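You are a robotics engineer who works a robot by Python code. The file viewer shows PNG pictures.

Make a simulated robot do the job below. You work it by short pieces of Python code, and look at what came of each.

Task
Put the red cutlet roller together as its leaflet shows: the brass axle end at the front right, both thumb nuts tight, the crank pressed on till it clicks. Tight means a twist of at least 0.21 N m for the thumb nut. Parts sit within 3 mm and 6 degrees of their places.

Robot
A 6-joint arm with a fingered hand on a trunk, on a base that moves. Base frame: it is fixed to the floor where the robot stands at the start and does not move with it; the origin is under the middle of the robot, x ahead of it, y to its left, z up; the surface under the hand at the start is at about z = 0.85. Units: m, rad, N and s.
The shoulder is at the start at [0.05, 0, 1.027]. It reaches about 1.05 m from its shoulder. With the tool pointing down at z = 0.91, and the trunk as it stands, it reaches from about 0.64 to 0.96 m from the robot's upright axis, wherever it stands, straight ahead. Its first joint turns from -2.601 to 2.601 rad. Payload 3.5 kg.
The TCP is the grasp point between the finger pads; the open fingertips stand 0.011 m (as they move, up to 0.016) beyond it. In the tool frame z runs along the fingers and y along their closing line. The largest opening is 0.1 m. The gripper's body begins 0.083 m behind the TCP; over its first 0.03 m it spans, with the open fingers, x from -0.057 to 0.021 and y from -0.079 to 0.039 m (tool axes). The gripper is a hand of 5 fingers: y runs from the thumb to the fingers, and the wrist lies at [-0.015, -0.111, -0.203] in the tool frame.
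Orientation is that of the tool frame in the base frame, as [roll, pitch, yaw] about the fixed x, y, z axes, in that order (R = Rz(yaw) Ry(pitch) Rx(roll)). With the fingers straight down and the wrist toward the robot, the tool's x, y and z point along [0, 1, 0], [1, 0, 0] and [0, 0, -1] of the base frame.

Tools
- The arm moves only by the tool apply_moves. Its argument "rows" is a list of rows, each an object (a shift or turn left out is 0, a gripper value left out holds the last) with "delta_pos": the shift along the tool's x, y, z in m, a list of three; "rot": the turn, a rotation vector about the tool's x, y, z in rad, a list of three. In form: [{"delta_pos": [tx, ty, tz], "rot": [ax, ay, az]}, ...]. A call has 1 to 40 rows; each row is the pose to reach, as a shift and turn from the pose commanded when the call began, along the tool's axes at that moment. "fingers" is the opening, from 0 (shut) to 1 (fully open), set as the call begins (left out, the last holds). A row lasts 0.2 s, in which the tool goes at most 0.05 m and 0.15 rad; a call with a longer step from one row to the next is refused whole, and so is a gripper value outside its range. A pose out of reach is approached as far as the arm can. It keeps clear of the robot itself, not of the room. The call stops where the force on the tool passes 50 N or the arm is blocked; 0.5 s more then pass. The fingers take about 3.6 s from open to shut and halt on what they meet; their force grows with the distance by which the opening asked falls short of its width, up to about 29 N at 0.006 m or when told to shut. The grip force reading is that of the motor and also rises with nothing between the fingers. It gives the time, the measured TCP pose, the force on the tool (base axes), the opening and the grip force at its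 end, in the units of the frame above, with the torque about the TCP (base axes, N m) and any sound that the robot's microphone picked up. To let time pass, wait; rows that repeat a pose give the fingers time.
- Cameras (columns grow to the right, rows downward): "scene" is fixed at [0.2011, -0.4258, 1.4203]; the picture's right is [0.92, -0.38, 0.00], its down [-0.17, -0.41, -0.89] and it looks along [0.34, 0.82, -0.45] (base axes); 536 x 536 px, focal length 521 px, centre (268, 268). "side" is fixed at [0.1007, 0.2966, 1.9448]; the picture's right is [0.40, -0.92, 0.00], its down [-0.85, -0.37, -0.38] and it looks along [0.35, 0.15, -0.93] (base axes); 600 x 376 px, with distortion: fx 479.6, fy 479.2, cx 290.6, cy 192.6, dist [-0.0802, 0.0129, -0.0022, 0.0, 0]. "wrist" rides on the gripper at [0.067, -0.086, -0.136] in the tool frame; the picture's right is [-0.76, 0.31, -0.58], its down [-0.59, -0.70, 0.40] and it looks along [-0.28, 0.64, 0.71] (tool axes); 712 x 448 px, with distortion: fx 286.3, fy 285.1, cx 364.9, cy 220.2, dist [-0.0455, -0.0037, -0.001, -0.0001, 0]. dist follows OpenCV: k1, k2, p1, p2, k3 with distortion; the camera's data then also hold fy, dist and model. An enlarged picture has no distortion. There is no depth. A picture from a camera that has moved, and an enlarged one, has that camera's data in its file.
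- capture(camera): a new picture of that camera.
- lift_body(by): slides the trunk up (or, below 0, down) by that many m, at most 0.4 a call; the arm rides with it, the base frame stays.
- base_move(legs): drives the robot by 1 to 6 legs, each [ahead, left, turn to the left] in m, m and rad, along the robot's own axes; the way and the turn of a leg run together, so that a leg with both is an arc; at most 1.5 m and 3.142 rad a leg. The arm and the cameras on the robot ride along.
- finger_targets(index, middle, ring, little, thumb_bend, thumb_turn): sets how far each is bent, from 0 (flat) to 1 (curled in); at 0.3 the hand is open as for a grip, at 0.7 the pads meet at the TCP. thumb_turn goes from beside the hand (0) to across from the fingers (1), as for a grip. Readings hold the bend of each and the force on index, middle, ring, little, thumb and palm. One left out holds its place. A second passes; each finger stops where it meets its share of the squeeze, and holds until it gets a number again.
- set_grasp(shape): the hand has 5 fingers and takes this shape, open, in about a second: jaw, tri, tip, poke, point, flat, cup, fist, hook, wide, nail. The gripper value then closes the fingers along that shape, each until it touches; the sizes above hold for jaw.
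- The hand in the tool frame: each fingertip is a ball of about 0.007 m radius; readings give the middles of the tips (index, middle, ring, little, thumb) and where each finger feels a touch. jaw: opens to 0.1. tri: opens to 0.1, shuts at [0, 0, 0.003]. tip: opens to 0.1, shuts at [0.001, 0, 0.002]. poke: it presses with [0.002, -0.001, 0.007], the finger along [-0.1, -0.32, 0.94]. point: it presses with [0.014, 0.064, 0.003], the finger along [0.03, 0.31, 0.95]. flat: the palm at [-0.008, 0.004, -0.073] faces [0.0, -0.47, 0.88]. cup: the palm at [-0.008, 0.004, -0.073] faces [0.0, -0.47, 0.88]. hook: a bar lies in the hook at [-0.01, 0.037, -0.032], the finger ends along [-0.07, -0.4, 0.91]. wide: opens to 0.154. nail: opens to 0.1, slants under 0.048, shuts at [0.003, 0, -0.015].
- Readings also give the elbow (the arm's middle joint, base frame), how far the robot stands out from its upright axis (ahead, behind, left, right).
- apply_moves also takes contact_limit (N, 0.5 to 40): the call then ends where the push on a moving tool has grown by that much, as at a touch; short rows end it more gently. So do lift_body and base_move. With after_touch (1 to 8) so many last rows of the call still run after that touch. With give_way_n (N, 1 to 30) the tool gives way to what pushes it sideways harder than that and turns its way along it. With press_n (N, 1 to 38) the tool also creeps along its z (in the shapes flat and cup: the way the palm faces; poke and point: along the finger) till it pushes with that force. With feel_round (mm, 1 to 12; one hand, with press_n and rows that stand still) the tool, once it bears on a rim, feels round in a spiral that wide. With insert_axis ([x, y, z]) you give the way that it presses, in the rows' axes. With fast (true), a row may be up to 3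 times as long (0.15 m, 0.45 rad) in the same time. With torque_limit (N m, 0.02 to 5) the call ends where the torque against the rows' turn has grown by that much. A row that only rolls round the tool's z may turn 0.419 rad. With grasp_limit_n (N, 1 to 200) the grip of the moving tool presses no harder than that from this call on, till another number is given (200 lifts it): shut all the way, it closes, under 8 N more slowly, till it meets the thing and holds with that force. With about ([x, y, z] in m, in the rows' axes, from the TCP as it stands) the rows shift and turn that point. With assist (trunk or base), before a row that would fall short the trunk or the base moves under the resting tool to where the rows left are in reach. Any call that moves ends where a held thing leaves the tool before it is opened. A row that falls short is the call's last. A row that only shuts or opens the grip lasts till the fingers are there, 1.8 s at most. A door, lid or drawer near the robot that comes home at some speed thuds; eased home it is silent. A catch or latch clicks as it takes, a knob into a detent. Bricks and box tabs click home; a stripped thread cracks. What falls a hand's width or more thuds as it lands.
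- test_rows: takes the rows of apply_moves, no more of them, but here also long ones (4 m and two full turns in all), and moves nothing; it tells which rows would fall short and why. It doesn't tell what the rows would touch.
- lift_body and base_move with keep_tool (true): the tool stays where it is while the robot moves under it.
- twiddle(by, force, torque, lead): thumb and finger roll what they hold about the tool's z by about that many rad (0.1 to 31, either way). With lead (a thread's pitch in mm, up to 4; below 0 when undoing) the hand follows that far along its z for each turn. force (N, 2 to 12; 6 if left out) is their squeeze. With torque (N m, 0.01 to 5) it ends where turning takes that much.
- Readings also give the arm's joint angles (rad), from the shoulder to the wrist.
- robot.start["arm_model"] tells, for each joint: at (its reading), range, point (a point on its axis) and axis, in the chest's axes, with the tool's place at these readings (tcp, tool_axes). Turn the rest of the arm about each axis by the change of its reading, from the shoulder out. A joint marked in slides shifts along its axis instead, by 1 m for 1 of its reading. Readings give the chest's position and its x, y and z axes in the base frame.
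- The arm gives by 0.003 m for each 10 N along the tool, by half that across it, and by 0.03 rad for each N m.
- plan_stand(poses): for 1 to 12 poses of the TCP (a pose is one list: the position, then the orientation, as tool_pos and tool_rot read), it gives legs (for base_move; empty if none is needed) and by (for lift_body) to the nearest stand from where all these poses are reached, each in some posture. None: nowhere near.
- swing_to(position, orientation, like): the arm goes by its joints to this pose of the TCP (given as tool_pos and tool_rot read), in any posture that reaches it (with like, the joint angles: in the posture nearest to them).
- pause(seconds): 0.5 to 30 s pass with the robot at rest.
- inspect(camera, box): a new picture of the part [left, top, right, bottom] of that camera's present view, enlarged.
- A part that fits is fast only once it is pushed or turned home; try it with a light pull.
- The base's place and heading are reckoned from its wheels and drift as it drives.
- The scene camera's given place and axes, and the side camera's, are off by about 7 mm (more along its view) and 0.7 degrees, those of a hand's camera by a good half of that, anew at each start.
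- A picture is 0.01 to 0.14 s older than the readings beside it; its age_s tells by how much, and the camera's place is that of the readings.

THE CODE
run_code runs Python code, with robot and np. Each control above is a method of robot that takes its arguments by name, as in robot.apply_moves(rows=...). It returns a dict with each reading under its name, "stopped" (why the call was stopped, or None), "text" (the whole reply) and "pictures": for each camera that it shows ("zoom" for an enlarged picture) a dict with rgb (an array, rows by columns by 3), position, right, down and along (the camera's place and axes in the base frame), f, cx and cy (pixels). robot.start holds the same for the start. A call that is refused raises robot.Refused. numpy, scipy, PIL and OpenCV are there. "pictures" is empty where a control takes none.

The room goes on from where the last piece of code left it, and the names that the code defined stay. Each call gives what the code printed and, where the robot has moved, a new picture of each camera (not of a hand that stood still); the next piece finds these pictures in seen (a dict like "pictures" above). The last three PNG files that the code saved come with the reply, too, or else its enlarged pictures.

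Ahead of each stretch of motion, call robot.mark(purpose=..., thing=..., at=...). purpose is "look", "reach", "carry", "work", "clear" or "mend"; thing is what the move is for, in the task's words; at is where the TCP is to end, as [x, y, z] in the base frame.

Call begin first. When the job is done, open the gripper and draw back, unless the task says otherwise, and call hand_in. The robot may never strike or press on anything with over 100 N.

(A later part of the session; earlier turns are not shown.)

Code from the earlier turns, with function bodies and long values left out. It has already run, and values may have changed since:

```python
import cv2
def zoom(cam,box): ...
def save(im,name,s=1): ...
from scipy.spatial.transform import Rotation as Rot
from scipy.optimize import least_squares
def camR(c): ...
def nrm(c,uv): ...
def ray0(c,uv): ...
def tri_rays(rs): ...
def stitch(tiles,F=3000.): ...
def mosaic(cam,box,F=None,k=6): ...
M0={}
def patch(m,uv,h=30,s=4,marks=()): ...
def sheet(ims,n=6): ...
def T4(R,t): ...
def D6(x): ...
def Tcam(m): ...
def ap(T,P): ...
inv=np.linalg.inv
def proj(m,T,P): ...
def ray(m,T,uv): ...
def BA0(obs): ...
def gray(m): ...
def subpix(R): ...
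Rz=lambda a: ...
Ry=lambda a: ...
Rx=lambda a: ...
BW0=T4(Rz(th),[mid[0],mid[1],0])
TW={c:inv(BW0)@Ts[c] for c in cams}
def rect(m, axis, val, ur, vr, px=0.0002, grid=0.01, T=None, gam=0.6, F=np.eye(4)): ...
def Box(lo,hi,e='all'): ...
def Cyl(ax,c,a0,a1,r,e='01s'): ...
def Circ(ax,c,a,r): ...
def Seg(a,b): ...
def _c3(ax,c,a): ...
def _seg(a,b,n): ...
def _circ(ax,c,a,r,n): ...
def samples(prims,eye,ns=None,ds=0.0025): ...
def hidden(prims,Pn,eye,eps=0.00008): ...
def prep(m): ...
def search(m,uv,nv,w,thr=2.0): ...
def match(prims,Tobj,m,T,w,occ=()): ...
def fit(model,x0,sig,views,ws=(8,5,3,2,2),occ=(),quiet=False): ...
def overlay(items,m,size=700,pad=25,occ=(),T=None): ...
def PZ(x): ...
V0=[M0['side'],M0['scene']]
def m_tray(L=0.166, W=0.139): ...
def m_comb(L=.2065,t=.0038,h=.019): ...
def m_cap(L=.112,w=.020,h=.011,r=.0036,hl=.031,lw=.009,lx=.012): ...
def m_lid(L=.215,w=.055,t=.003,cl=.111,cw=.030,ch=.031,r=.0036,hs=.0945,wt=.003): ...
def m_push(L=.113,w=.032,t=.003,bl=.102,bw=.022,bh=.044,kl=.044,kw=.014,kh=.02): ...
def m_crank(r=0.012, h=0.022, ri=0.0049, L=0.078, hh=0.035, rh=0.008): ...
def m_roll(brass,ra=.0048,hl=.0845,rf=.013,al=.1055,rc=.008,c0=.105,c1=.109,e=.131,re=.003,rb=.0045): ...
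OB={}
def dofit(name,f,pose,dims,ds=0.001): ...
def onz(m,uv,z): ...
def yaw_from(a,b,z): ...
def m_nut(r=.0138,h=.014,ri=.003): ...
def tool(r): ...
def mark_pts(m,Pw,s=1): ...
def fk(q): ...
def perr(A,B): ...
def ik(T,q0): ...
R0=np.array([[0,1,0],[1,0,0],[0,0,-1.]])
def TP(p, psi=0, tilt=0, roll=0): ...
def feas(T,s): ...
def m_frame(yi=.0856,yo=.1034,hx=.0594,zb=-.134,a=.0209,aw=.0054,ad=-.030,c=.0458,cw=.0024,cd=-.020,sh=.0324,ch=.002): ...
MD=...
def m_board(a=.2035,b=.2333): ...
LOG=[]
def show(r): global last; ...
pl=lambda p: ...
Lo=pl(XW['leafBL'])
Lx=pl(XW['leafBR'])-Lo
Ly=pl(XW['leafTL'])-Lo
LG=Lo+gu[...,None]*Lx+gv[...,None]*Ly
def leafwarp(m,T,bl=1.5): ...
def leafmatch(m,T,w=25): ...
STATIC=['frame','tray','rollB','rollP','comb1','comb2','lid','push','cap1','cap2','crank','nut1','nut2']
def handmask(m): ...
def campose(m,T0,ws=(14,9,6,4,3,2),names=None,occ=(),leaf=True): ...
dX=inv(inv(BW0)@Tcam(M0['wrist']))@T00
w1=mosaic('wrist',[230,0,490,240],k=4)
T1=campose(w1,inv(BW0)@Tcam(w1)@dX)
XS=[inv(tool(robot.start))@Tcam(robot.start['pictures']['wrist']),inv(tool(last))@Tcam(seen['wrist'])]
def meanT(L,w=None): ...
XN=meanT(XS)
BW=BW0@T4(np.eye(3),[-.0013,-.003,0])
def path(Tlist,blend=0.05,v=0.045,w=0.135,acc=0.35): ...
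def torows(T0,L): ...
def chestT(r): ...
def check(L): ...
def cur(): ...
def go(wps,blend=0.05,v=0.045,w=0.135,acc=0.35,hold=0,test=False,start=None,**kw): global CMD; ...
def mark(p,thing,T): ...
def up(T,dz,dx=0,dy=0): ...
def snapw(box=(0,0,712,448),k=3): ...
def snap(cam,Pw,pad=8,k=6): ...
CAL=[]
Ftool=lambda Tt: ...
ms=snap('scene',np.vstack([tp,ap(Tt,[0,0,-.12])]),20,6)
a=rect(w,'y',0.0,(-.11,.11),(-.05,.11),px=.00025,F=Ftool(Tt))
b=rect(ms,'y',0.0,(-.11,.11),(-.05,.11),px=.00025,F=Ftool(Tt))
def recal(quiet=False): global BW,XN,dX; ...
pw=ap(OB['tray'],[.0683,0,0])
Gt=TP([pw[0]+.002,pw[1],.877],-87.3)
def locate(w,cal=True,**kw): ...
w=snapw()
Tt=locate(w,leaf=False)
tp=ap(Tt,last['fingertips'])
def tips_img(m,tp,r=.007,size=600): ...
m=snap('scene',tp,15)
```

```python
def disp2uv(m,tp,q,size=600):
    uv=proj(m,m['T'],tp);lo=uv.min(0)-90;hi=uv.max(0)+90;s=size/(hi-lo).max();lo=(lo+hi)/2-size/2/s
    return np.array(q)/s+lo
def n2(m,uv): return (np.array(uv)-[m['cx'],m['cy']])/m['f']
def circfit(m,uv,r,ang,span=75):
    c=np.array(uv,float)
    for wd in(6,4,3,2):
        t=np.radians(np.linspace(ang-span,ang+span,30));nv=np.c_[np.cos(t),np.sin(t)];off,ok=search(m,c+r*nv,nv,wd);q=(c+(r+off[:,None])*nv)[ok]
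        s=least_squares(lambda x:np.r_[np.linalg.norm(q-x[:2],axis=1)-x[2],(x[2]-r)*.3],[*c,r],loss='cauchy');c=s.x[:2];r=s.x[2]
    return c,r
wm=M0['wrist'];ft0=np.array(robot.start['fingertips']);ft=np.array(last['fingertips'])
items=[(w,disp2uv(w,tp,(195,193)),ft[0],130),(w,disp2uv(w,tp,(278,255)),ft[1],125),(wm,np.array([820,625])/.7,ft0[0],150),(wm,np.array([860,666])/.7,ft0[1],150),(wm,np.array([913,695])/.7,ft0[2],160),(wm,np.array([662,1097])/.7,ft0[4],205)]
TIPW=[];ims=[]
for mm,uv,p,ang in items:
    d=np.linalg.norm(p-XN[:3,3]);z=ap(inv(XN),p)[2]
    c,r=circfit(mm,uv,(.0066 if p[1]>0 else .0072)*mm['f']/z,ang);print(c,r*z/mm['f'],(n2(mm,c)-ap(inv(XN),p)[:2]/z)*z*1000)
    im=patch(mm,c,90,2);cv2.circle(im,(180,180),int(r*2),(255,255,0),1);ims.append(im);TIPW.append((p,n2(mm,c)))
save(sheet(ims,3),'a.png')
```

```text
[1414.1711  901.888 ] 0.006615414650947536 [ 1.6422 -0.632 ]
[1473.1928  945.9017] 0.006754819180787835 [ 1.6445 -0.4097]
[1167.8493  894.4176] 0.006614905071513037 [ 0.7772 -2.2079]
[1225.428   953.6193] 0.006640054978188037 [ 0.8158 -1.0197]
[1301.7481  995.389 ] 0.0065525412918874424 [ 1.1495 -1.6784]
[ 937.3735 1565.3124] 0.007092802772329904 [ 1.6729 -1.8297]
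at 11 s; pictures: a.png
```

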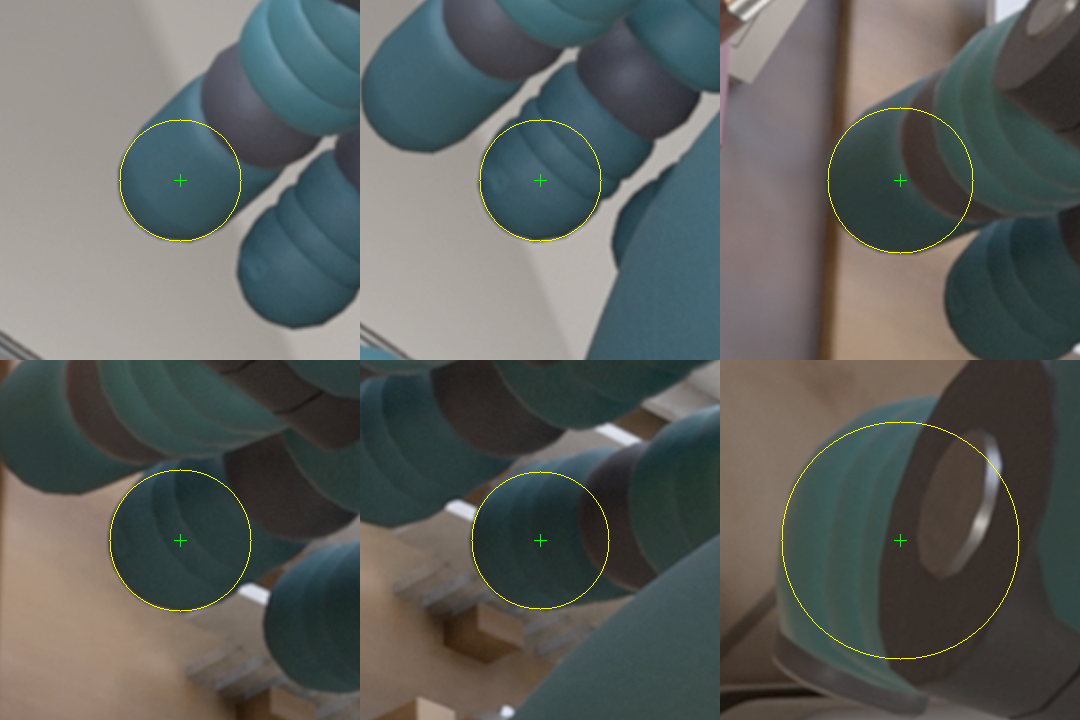

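```python
C0=T4(np.eye(3),[0,0,1.])
def recal(quiet=False):
    global BW,dX,XN,SC
    XN=meanT(XS)
    def res(x):
        B=BW0@C0@D6(x[:6])@inv(C0);r=[]
        for Tr,Tc,Tv,_ in CAL:
            Tv=Tv.copy();Tv[:3,3]=C0[:3,3]+(Tv[:3,3]-C0[:3,3])*(1+x[12])
            r+=list(perr(inv(B)@meanT([Tr,Tc@inv(XN)]),Tv@inv(XN@D6(x[6:12])))/np.array([.0006]*3+[.0015]*3))
        r2=[]
        for p,n in TIPW:
            q=ap(inv(XN@D6(x[6:12])),p);r2+=list((q[:2]-n*q[2])/.0006)
        return np.r_[r,r2,x[:6]/[.005,.005,.004,.002,.002,.006],x[6:12]/([.002]*3+[.004]*3),x[12]/.005]
    s=least_squares(res,np.zeros(13),x_scale=.01,loss='soft_l1',f_scale=2);x=s.x
    BW=BW0@C0@D6(x[:6])@inv(C0);dX=D6(x[6:12]);SC=x[12]
    if not quiet: print('cal',np.round(x*1000,1));print(np.round(s.fun[:6*len(CAL)].reshape(-1,6)*[.6,.6,.6,1.5,1.5,1.5],1)[-8:]);print(np.round(s.fun[6*len(CAL):-13]*.6,1))
recal()
Tt=CAL[-1][2]@inv(XN@dX);tp=ap(Tt,last['fingertips']);print(Tt[:3,3],cur()[:3,3])
save(np.hstack([tips_img(m,tp),tips_img(w,tp)]),'b.png')
```

```text
cal [ 0.5 -3.6 -1.6 -0.6  0.  -0.1 -1.5  1.2 -0.8  0.4  1.2  0.7  4.7]
[[-0.   0.   0.1 -0.8  0.9 -0.5]
 [ 0.7  0.3 -0.2  0.1 -0.9  0.8]
 [-0.7 -0.4  0.  -0.3 -0.3 -0.5]]
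[-0.3 -0.6 -0.4 -0.9  0.4  1.1  0.3 -0.2 -0.   0.5 -0.2  0.3]
[ 0.0808 -0.5378  0.9042] [ 0.0807 -0.54    0.9038]
at 11 s; pictures: b.png
```

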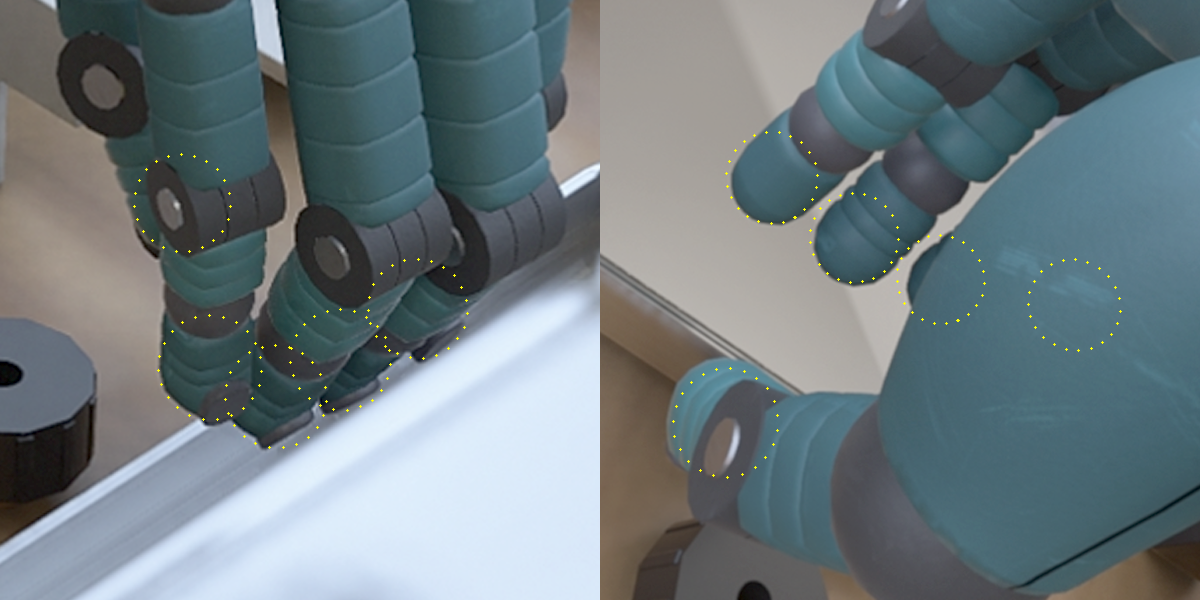

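```python
def rescale(s):
    global Lo,Lx,Ly,LG
    c=C0[:3,3];f=lambda p:c+(p-c)*s
    for T in list(TW.values())+list(OB.values())+[e[2] for e in CAL]: T[:3,3]=f(T[:3,3])
    for pr in MD.values():
        for p in pr:
            for k in p:
                if k not in('k','e','ax'): p[k]=p[k]*s
    Lo=f(Lo);Lx=Lx*s;Ly=Ly*s;LG=f(LG)
rescale(1.005);recal()
for k in OB: print(k,np.round(OB[k][:3,3]*1000,1))
pw=ap(OB['tray'],[.0686,0,0]);print(pw)
Gt=TP([pw[0]+.002,pw[1],.875],-87.3)
mark('reach','tray',Gt)
go([Gt],v=.015,contact_limit=6)
go([],hold=5,fingers=0.0)
print(last['fingertips'],last['bend'])
```

```text
cal [ 0.5 -3.5 -1.5 -0.6  0.  -0.1 -1.5  1.2 -0.9  0.4  1.2  0.7 -0.1]
[[ 0.  -0.   0.1 -0.8  0.9 -0.5]
 [ 0.6  0.3 -0.2  0.1 -0.9  0.8]
 [-0.7 -0.4  0.  -0.3 -0.3 -0.5]]
[-0.3 -0.6 -0.4 -0.9  0.4  1.1  0.4 -0.1 -0.   0.5 -0.1  0.2]
rollB [ -65.7 -373.4  884.6]
rollP [  -0.6 -373.8  884.6]
comb1 [  58.7 -374.2  901. ]
comb2 [ 103.5 -374.6  901.2]
lid [ 173.6 -375.2  875.6]
push [ 278.5 -513.5  903.4]
cap1 [ -49.  -601.3  890.8]
cap2 [ 248.2 -361.6  890.5]
crank [ 233.4 -606.3  881.9]
tray [  85.3 -609.2  881.2]
nut1 [  53.1 -511.1  877.7]
nut2 [ 230.  -468.5  877.7]
frame [  -0.3   -0.  1001.4]
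board [  97.6 -464.7  859.3]
[ 0.0821 -0.5407  0.8812]
t 12.6 stop: None | W [  84.8 -540.6  875.9] psi,tilt,roll [-87.38   0.07  -0.05] F_W [-0.2  0.1  1.1] Tq_W [ 0.003  0.01  -0.03 ] open 0.0224 gf 0.1 ff [0.1, 0.7, 0.0, 0.1, 0.1, 0.0]
   > touch: [-, [-0.0068, 0.0205, 0.0117], -, -, -]
   > joints allow a turn about the tool's z of: [0.698, -2.443]
   meas-cmd [ 0.7  0.1  0.9  1.2  1.  -1.3]
t 15.7 stop: None | W [  85.  -540.6  875.7] psi,tilt,roll [-87.26   0.07   0.06] F_W [ 0.4 -0.1 -0.8] Tq_W [-0.018 -0.057  0.05 ] open 0.0002 gf 29.2 ff [14.9, 7.2, 2.0, 0.0, 23.7, 0.0]
   > mean force: [0.29, -0.06, 0.17]
   > touch: [[0.0064, 0.0017, 0.0019], [-0.0105, 0.0007, 0.003], [-0.0273, -0.0016, -0.0004], -, [0.0008, -0.0009, 0.0018]]
   > joints allow a turn about the tool's z of: [0.698, -2.443]
   meas-cmd [ 0.6  0.1  0.3  0.7 -1.5  1.3]
[[0.0058, 0.0059, 0.0021], [-0.0116, 0.0056, 0.0035], [-0.0271, 0.0035, 0.0], [-0.0423, 0.0035, -0.0121], [0.0016, -0.006, 0.002]] [0.71, 0.71, 0.71, 0.72, 0.7, 1.0]
at 16 s; pictures: scene, wrist, side
```

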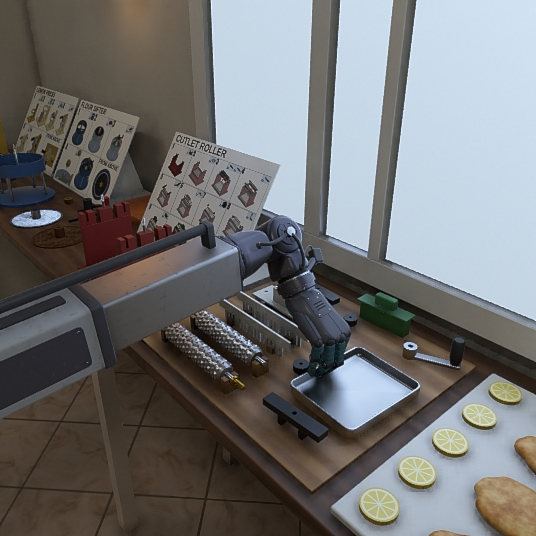

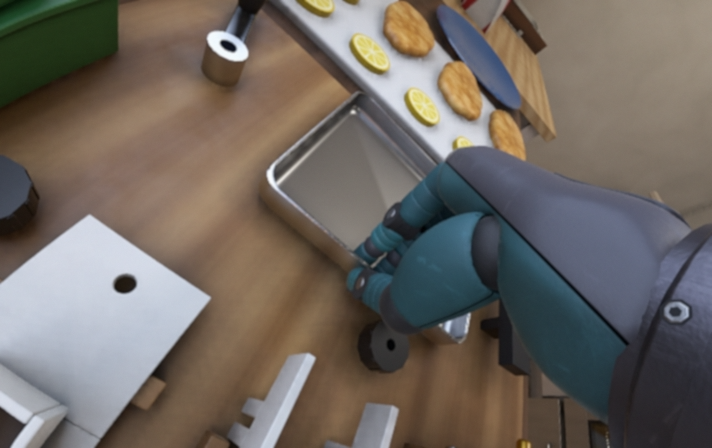

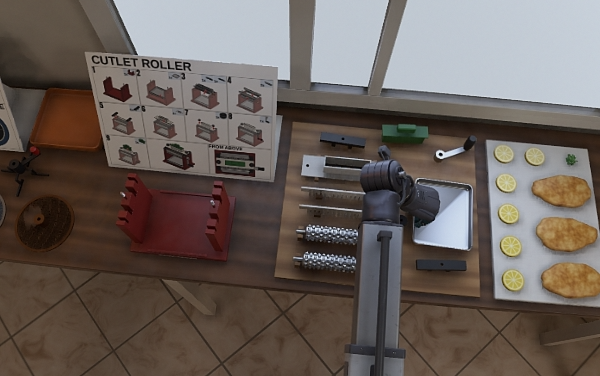

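```python
def eul(T): return np.round(Rot.from_matrix(T[:3,:3]).as_euler('ZYX',degrees=True),2)
def fitpose(name,T0,views,sp=.003,sr=.05,ws=(12,8,5,3,2,2),occ=(),prims=None):
    pr=prims or MD[name];sig=list(np.ones(3)*sp)+list(np.ones(3)*sr)
    x=fit(lambda x:(pr,T0@D6(x)),np.zeros(6),sig,views,ws=ws,occ=occ);T=T0@D6(x)
    print(' ',name,np.round(T[:3,3]*1000,1),'ypr',eul(T));return T
def bbox(name,T): 
    p=samples(MD[name],np.array([1,1,1.]))[0];return ap(T,p)
def fixedviews(name,T,pad=8): return [snap(c,bbox(name,T),pad) for c in('side','scene')]
STATIC.remove('tray')
Tg=cur();pv=T4(np.eye(3),Tg[:3,3])
T0=pv@T4(Rz(np.radians(-5)),[0,0,0])@inv(pv)@OB['tray']
V=fixedviews('tray',T0);To=fitpose('tray',T0,V,sr=[.01,.01,.05]);HO=inv(Tg)@To
mark('carry','tray',np.array([-.068,0,.884]))
go([up(Tg,.06)],v=.02,hold=0)
print(last['fingertips'])
V=fixedviews('tray',cur()@HO,14)
save(np.hstack([overlay([(MD['tray'],cur()@HO)],m,pad=70) for m in V]),'a.png')
```

```text
n [(102, 117, 0.66), (100, 100, 0.13)] sd*1e3 [0.05 0.09 0.1  0.68 1.25 1.11]
  tray [  79.4 -609.3  881.1] ypr [87.25 -0.17  0.32]
t 17.5 stop: None | W [  85.3 -541.7  935.2] psi,tilt,roll [-87.26  -0.11   0.  ] F_W [ 0.2  0.  -1.1] Tq_W [ 0.095 -0.031  0.03 ] open 0.0002 gf 29.2 ff [16.7, 6.5, 2.2, 0.0, 25.2, 0.1]
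   > touch: [[0.0072, 0.0035, -0.0009], [-0.011, -0.0002, 0.0017], [-0.0261, -0.0015, -0.0008], -, [-0.0002, -0.0006, 0.0029]]
   > joints allow a turn about the tool's z of: [0.524, -2.443]
   meas-cmd [ 0.6 -1.1 -0.4 -2.9  0.1  0.7]
[[0.0066, 0.0068, 0.002], [-0.0116, 0.0056, 0.0035], [-0.0267, 0.0039, -0.0014], [-0.0423, 0.0035, -0.0121], [0.0016, -0.006, 0.002]]
at 17 s; pictures: scene, wrist, side, a.png
```

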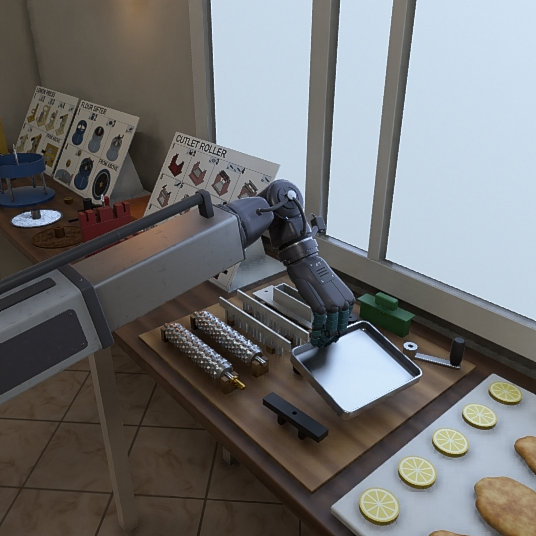

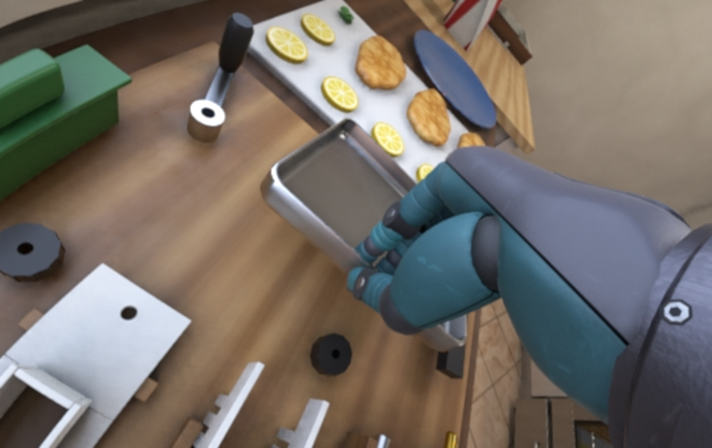

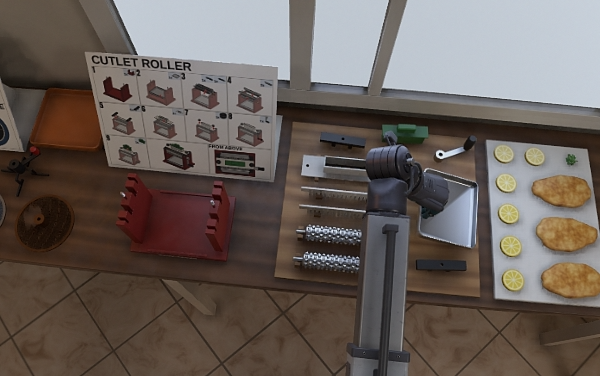

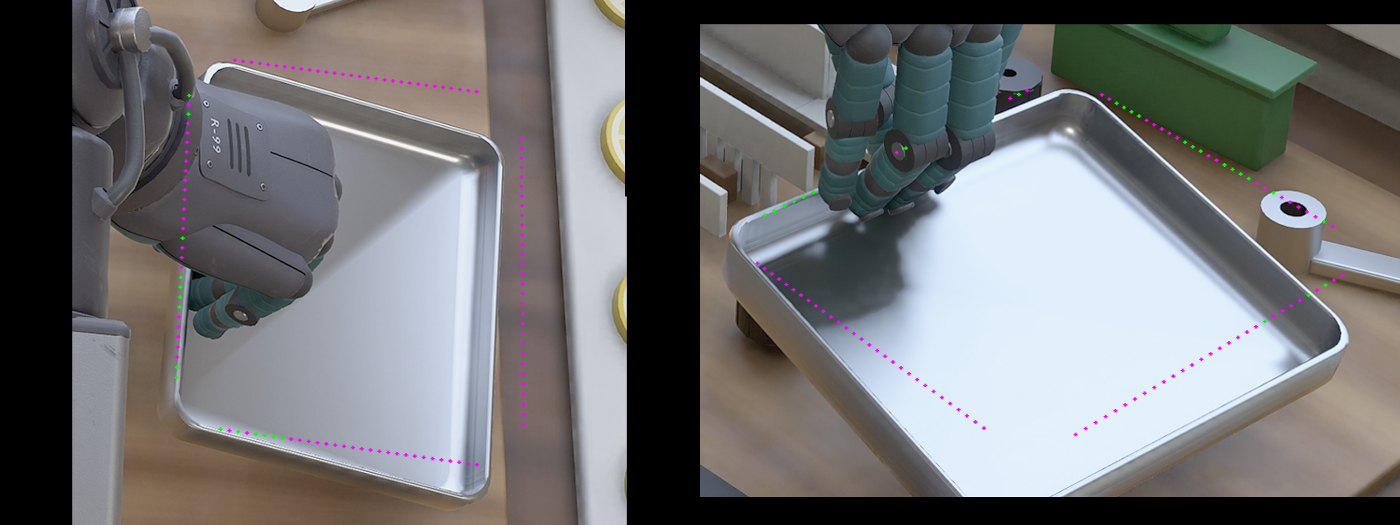

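```python
def score(name,T,views,w=3):
    s=0
    for m in views:
        a=match(MD[name],T,m,m['T'],w);uv=a['uv'][a['vis']];nv=a['nv'][a['vis']]
        if len(uv): s+=search(m,uv,nv,w,thr=25)[1].sum()
    return s
V=fixedviews('tray',cur()@T4(Rx(.3),[0,0,0])@HO,14)
best=max((score('tray',cur()@T4(Rx(np.radians(a))@Rz(np.radians(b)),[0,0,0])@HO,V),a,b) for a in np.arange(8,30,1.) for b in(-2,-1,0,1,2));print(best)
To=fitpose('tray',cur()@T4(Rx(np.radians(best[1]))@Rz(np.radians(best[2])),[0,0,0])@HO,V,ws=(8,5,3,2,2))
print(ap(To,[[-.066,.07,-.022],[-.066,-.07,-.022],[.066,0,-.022]]))
HO0=HO;HO=inv(cur())@To;print(inv(HO)[:3,3],inv(HO0)[:3,3])
save(np.hstack([overlay([(MD['tray'],To)],m,pad=70) for m in V]),'a.png')
```

```text
(np.int64(195), np.float64(12.0), 2)
 n [(107, 117, 0.31), (101, 102, 0.21)] sd*1e3 [0.05 0.08 0.09 0.63 1.2  1.05]
  tray [  76.6 -610.6  927.3] ypr [ 84.13 -12.17   1.33]
[[ 0.0003 -0.6633  0.8934]
 [ 0.1396 -0.6769  0.8903]
 [ 0.0832 -0.5417  0.9197]]
[ 0.07   -0.0014 -0.0067] [ 0.0689 -0.0021 -0.0057]
at 17 s; pictures: a.png
```

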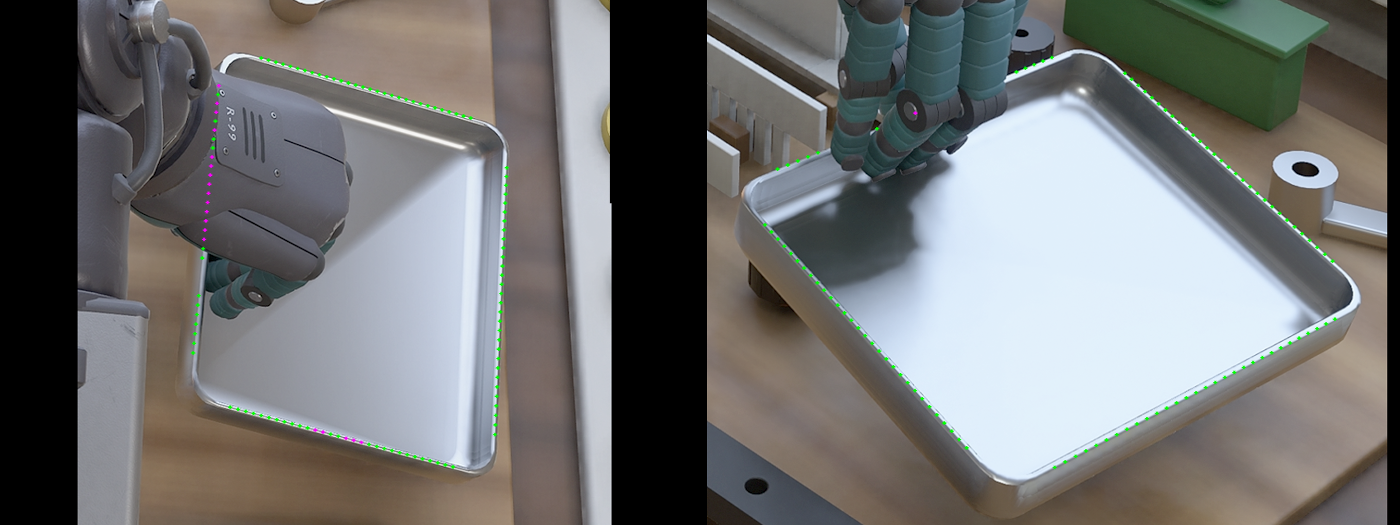

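```python
GOAL={'tray':OB['frame']@T4(Rz(np.pi),[0,0,-.1347+.022])}
Tp=GOAL['tray']@inv(HO);print(Tp[:3,3])
Tc=cur()
def mix(A,B,t,p=None):
    R=Rot.from_rotvec(t*Rot.from_matrix(B[:3,:3]@A[:3,:3].T).as_rotvec()).as_matrix()@A[:3,:3]
    return T4(R,(1-t)*A[:3,3]+t*B[:3,3] if p is None else p)
wps=[mix(Tc,Tp,.3,[.02,-.42,1.10]),up(Tp,.22),up(Tp,.165)]
go(wps,blend=[.12,.04],v=.04,w=.1,acc=.2,test=True)
mark('carry','tray',Tp)
go(wps,blend=[.12,.04],v=.04,w=.1,acc=.2)
w=snapw();Tt=locate(w,occ=[([Box([-.075,-.09,-.03],[.075,.09,.005])],cur()@HO)])
V=fixedviews('tray',Tt@HO,10)+[w]
To=fitpose('tray',Tt@HO,V)
save(sheet([overlay([(MD['tray'],To),(MD['frame'],OB['frame'])],m,pad=40) for m in V],2),'a.png')
```

```text
[-0.0703  0.0014  0.882 ]
 rows 23 q end [-1.102   1.904   0.      0.1111 -0.5142 -1.2065  0.6466] margin [1.4636 0.3771 0.1009 2.2043 0.3377 1.5807]
every row is in reach
fingertips at the last pose, as now bent (base frame): [[0.27, 0.661, 1.045], [0.277, 0.644, 1.044], [0.282, 0.63, 1.048], [0.287, 0.615, 1.059], [0.261, 0.651, 1.043]]
t 23.0 stop: None | W [ -68.7    0.3 1048.8] psi,tilt,roll [  8.27 -12.02  -0.37] F_W [-0.   0.2 -2.1] Tq_W [ 0.005  0.114 -0.01 ] open 0.0002 gf 28.9 ff [16.3, 7.9, 1.7, 0.0, 25.9, 0.0]
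   > touch: [[0.0072, 0.0029, -0.0014], [-0.0078, 0.0003, 0.0018], [-0.0259, -0.0026, -0.0021], -, [0.0014, -0.0024, 0.0035]]
   > joints allow a turn about the tool's z of: [1.396, -1.571]
   meas-cmd [ 1.6 -1.1  1.8  1.2  4.3 -3.9]
 campose leaf 52 {'frame': (249, 0.39), 'rollP': (59, 0.45), 'comb1': (79, 0.34), 'comb2': (46, 0.24), 'lid': (103, 0.29), 'cap2': (65, 0.6), 'nut1': (58, 0.46), 'board': (11, 0.67)} d [-0.8 -0.   0.1  0.2 -0.1 -0.6] sd [0.2  0.16 0.06 0.35 0.46 0.13]
 vis tool [ -70.5    1.2 1048.3] minus cmd [-0.5  0.2  0.8  0.7  2.4 -2.2] minus read [ 0.2  0.3 -0.3 -0.3 -0.3  0.4]
 n [(106, 120, 0.33), (81, 81, 0.44), (73, 86, 0.14)] sd*1e3 [0.08 0.05 0.07 0.85 0.67 0.96]
  tray [  -2.3   -1.5 1054.2] ypr [179.81  -1.15  -1.1 ]
at 23 s; pictures: scene, wrist, side, a.png
```

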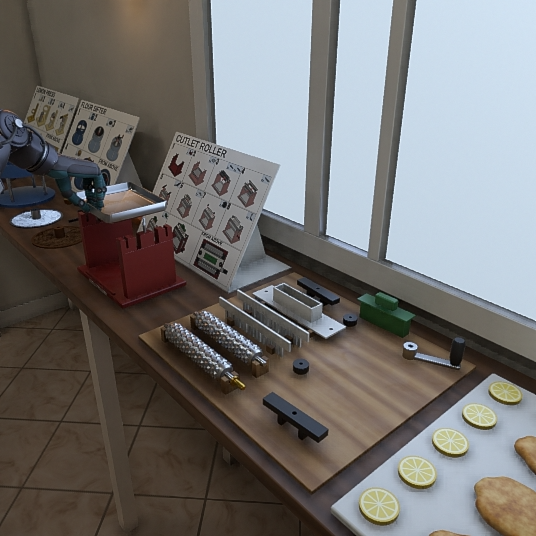

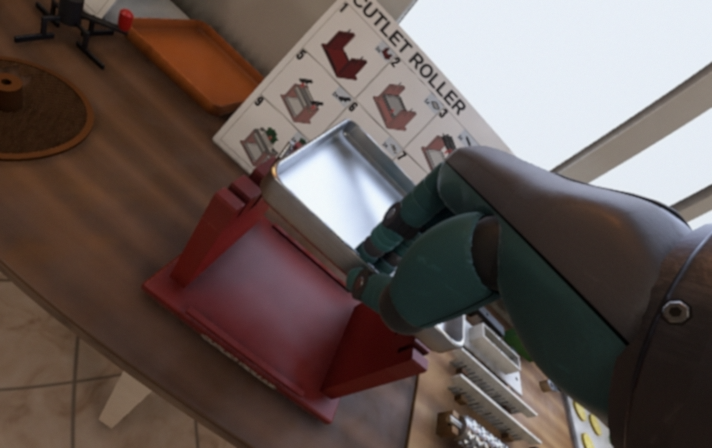

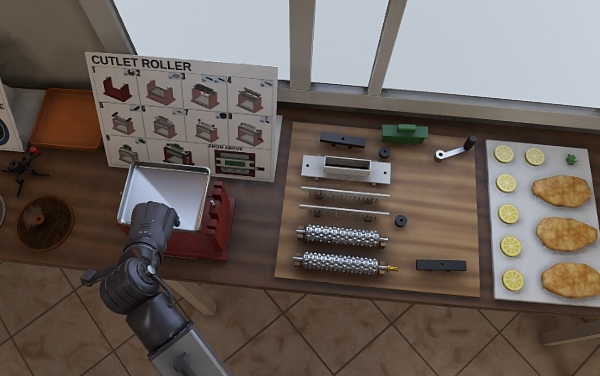

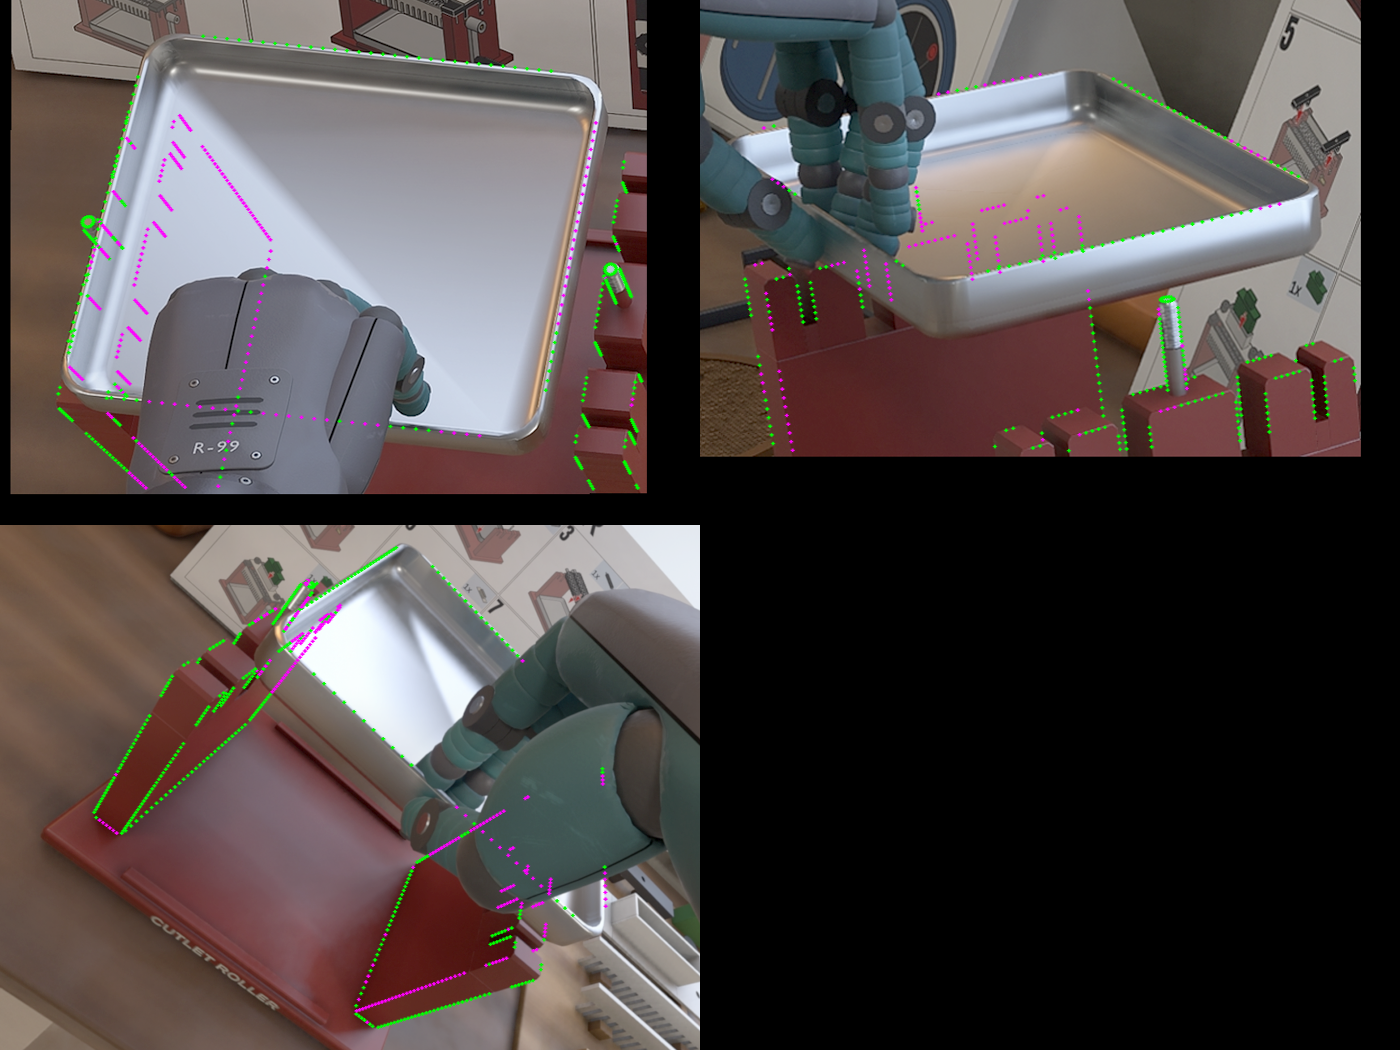

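```python
def m_tray(L=.167,W=.140,rc=.012,t=.002):
    p=[]
    for s in(-1,1):
        for d in(0,t):
            p+=[Seg([s*(W/2-d),-L/2+.015,-.0003],[s*(W/2-d),L/2-.015,-.0003]),Seg([-W/2+.015,s*(L/2-d),-.0003],[W/2-.015,s*(L/2-d),-.0003])]
        for u in(-1,1): p.append(Cyl(2,[s*(W/2-rc),u*(L/2-rc)],-.017,-.002,rc,'s'))
    p+=[Box([-W/2,-L/2+rc,-.021],[W/2,L/2-rc,-.001],''),Box([-W/2+rc,-L/2,-.021],[W/2-rc,L/2,-.001],'')]
    return p
x=fit(lambda x:(m_tray(*x[4:]),PZ(x)),[.0853,-.6092,.8812,np.radians(92.68),.167,.140,.012,.002],[.002,.002,.001,.01,.002,.002,.003,.0003],V0,ws=(5,3,2,2));print(x)
MD['tray']=m_tray(*x[4:]);a0=[overlay([(MD['tray'],PZ(x))],m) for m in V0]
for T0 in(Tt@HO,To): To2=fitpose('tray',T0,V,ws=(8,5,3,2,2))
F=T4(To2[:3,:3]@Rz(np.pi),[0,0,To2[2,3]])
save(np.vstack([rect(m,'z',0,(.1,-.1),(-.085,.085),px=.0002,F=F) for m in V[:2]]),'a.png')
save(sheet(a0+[overlay([(MD['tray'],To2)],m) for m in V],2),'b.png')
```

```text
n [(258, 258, 0.4), (258, 258, 0.25)] sd*1e3 [0.05 0.03 0.05 0.62 0.07 0.07 0.2  0.05]
[ 0.0848 -0.6092  0.8815  1.6175  0.167   0.1391  0.0103  0.0019]
 n [(231, 258, 0.78), (170, 170, 0.36), (127, 189, 0.53)] sd*1e3 [0.05 0.04 0.05 0.62 0.63 0.77]
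  tray [  -1.6   -0.6 1053.6] ypr [179.52  -0.56  -0.57]
 n [(231, 258, 0.52), (173, 175, 0.54), (158, 189, 0.49)] sd*1e3 [0.07 0.03 0.06 0.66 0.66 0.69]
  tray [  -1.9   -1.5 1053.7] ypr [179.29  -0.45  -0.5 ]
at 23 s; pictures: a.png, b.png
```

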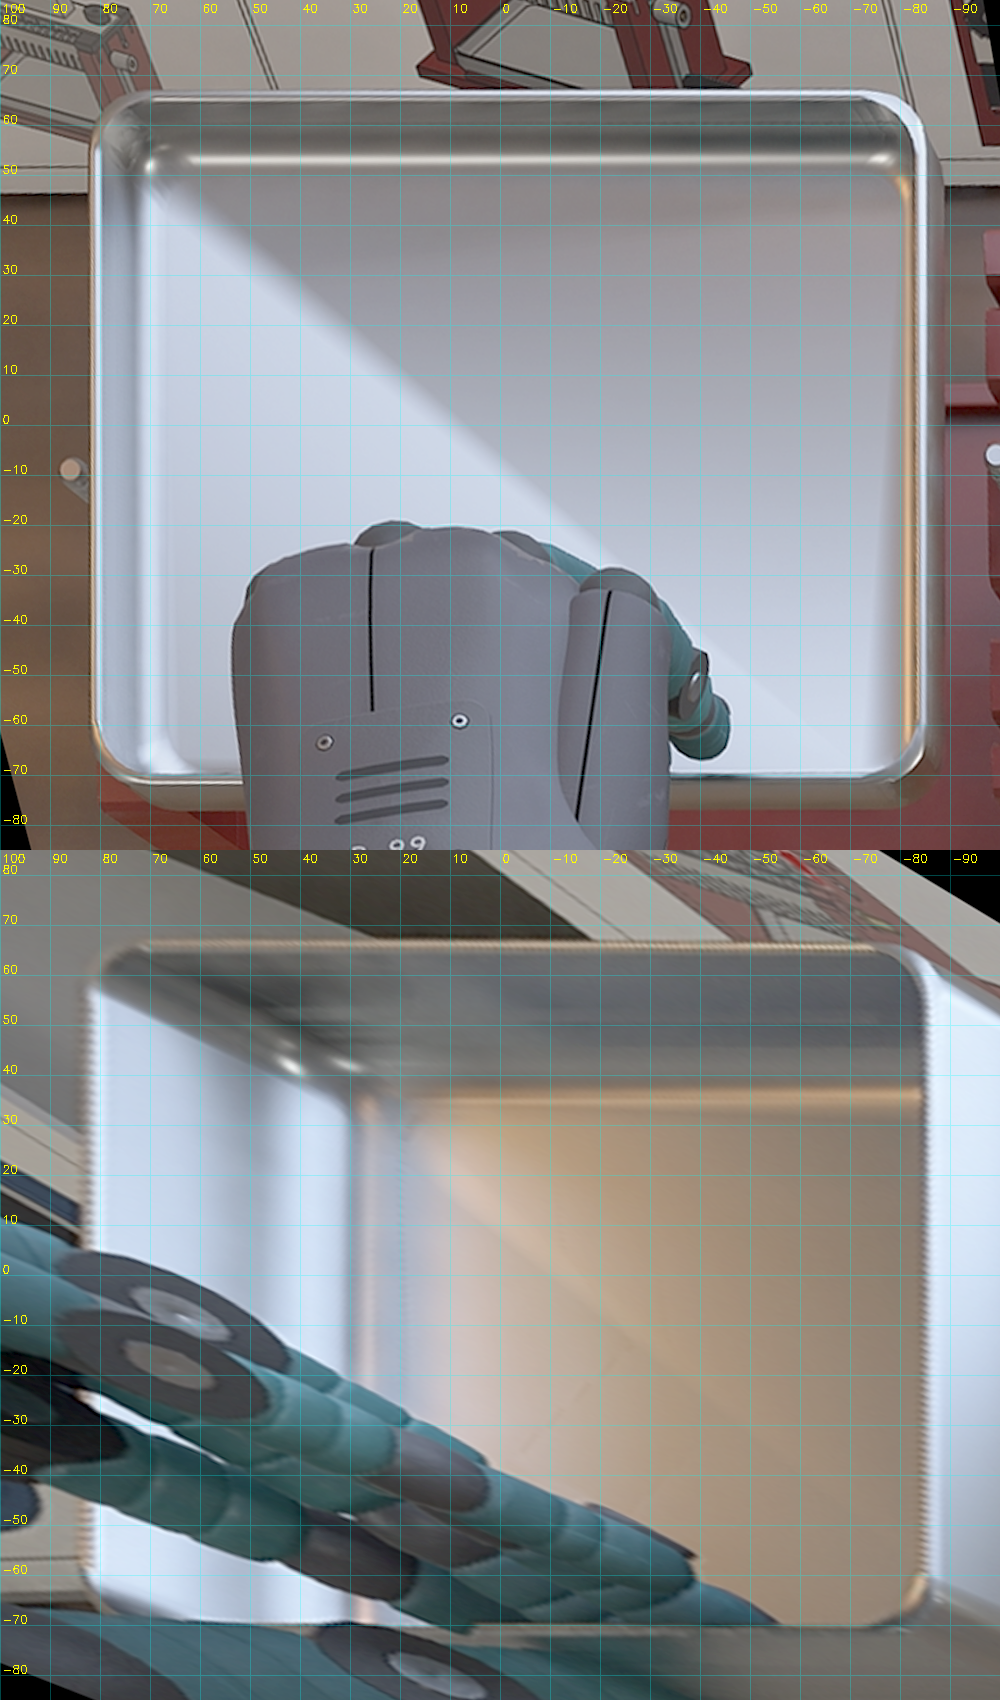

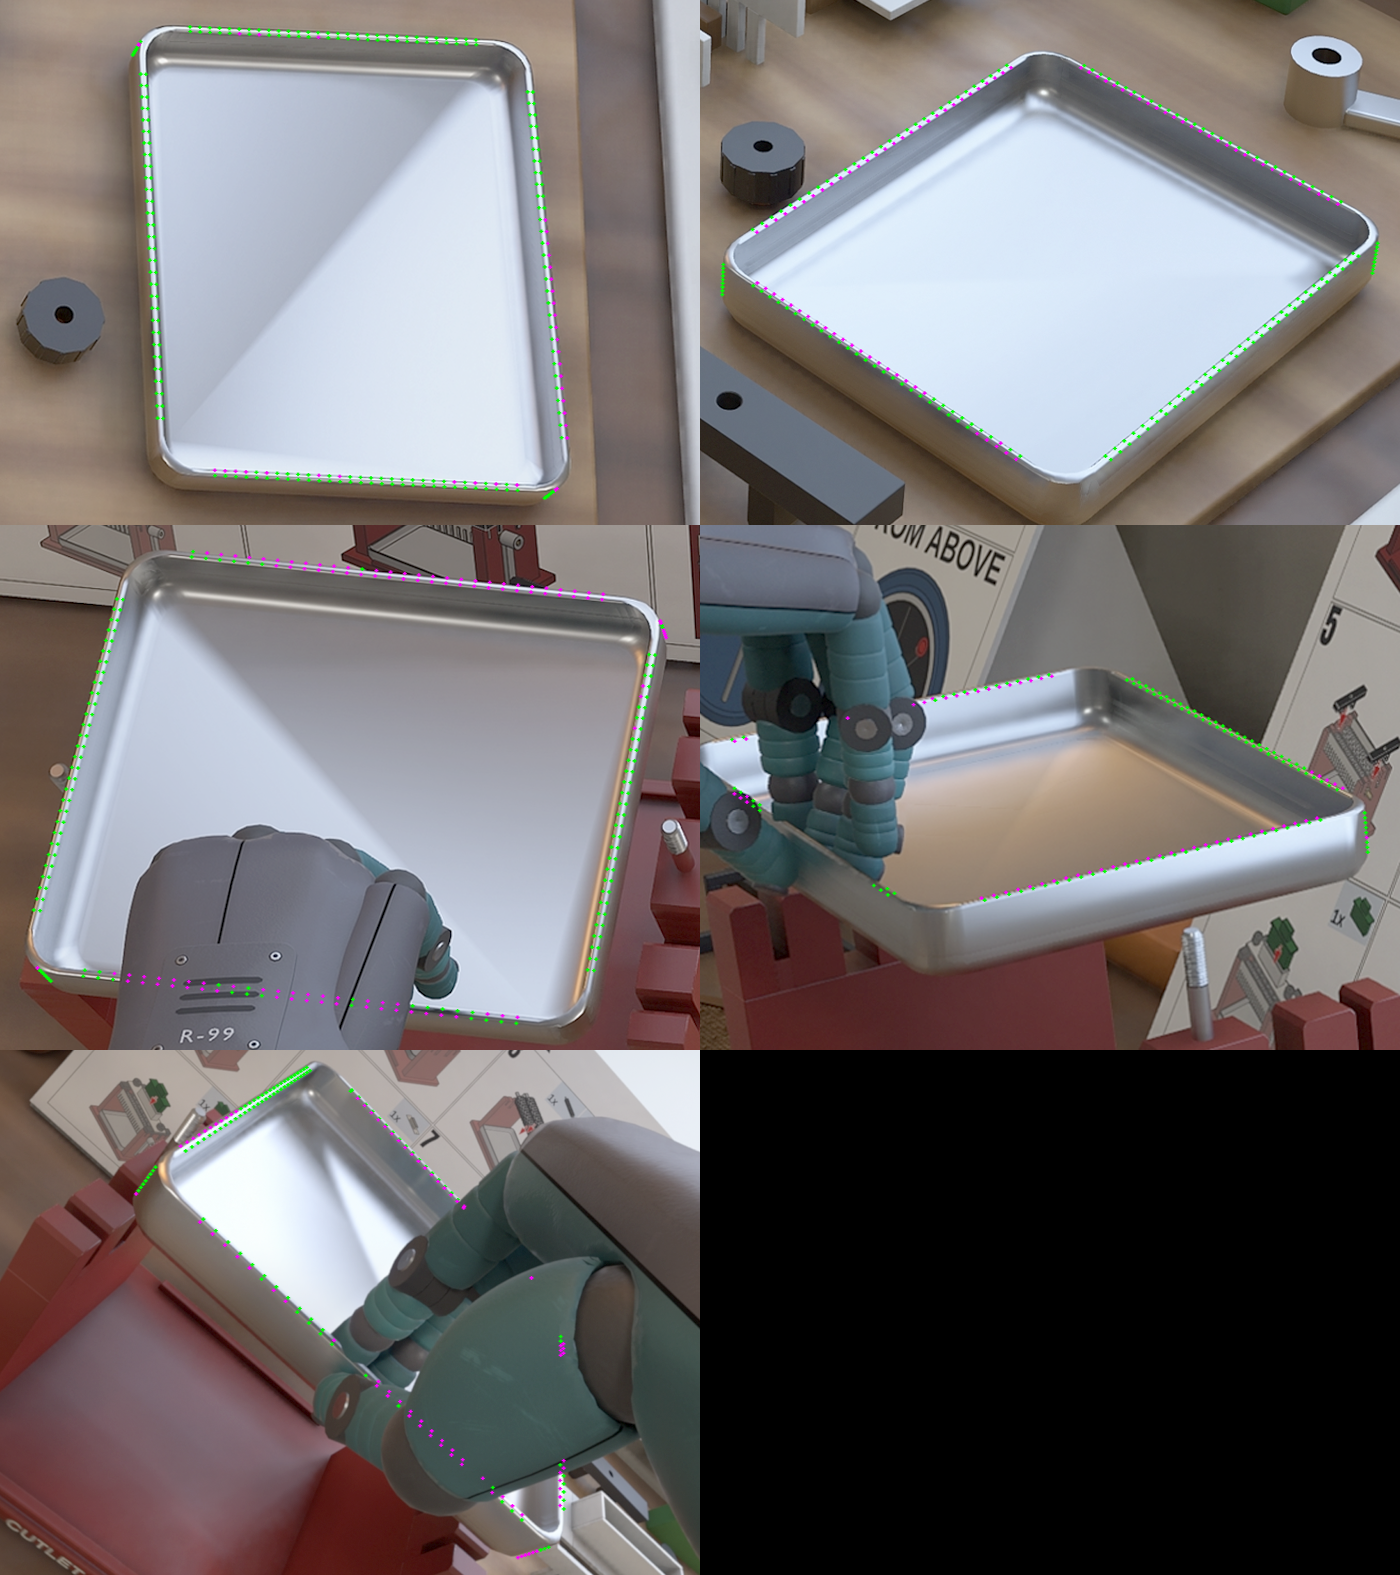

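```python
To=T4(Rot.from_euler('ZYX',[179.45,-.55,-.55],degrees=True).as_matrix(),[-.002,-.0014,1.0537])
HO=inv(cur())@To;Tp=GOAL['tray']@inv(HO)
mark('carry','tray',Tp)
go([up(Tp,.145),up(Tp,.014)],blend=.004,v=.02,acc=.2)
V=fixedviews('tray',cur()@HO,10);w=snapw();Tt=locate(w,occ=[([Box([-.075,-.09,-.03],[.075,.09,.005])],cur()@HO)])
occF=[(MD['frame'],OB['frame'])]
To=fitpose('tray',cur()@HO,V+[w],ws=(6,4,3,2,2),occ=occF)
F=T4(np.eye(3),[0,0,To[2,3]])
save(np.vstack([rect(m,'z',0,(.1,-.1),(-.085,.085),px=.00022,F=F) for m in (V[0],w)]),'a.png')
```

```text
t 25.9 stop: None | W [-69.5   2.5 896.4] psi,tilt,roll [  9.47 -12.69  -0.98] F_W [-0.   0.3 -2.3] Tq_W [-0.011  0.098 -0.03 ] open 0.0002 gf 28.4 ff [16.6, 7.8, 1.9, 0.1, 26.4, 0.0]
   > touch: [[0.0071, 0.0029, -0.001], [-0.0073, 0.0002, 0.0019], [-0.0263, -0.0022, -0.0018], -, [0.0015, -0.0025, 0.0028]]
   > joints allow a turn about the tool's z of: [1.745, -2.967]
   meas-cmd [-1.3  0.9  0.5  2.  -1.9  6.3]
 campose leaf 66 {'frame': (178, 0.19), 'rollB': (15, 0.46), 'board': (2, 0.47)} d [ 0.2  1.7 -0.2 -1.4 -1.2 -0.5] sd [0.05 0.09 0.06 0.27 0.21 0.22]
 vis tool [-69.5   1.6 896.3] minus cmd [-0.6  0.   0.5  2.  -0.7  3. ] minus read [-0.7 -0.8 -0.6 -0.3  1.2 -0.1]
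 n [(158, 189, 0.32), (36, 37, 0.46), (137, 188, 0.62)] sd*1e3 [0.06 0.05 0.06 1.18 0.69 1.  ]
  tray [ -0.7   0.1 903.5] ypr [-179.58    0.44   -0.68]
at 26 s; pictures: scene, wrist, side, a.png
```

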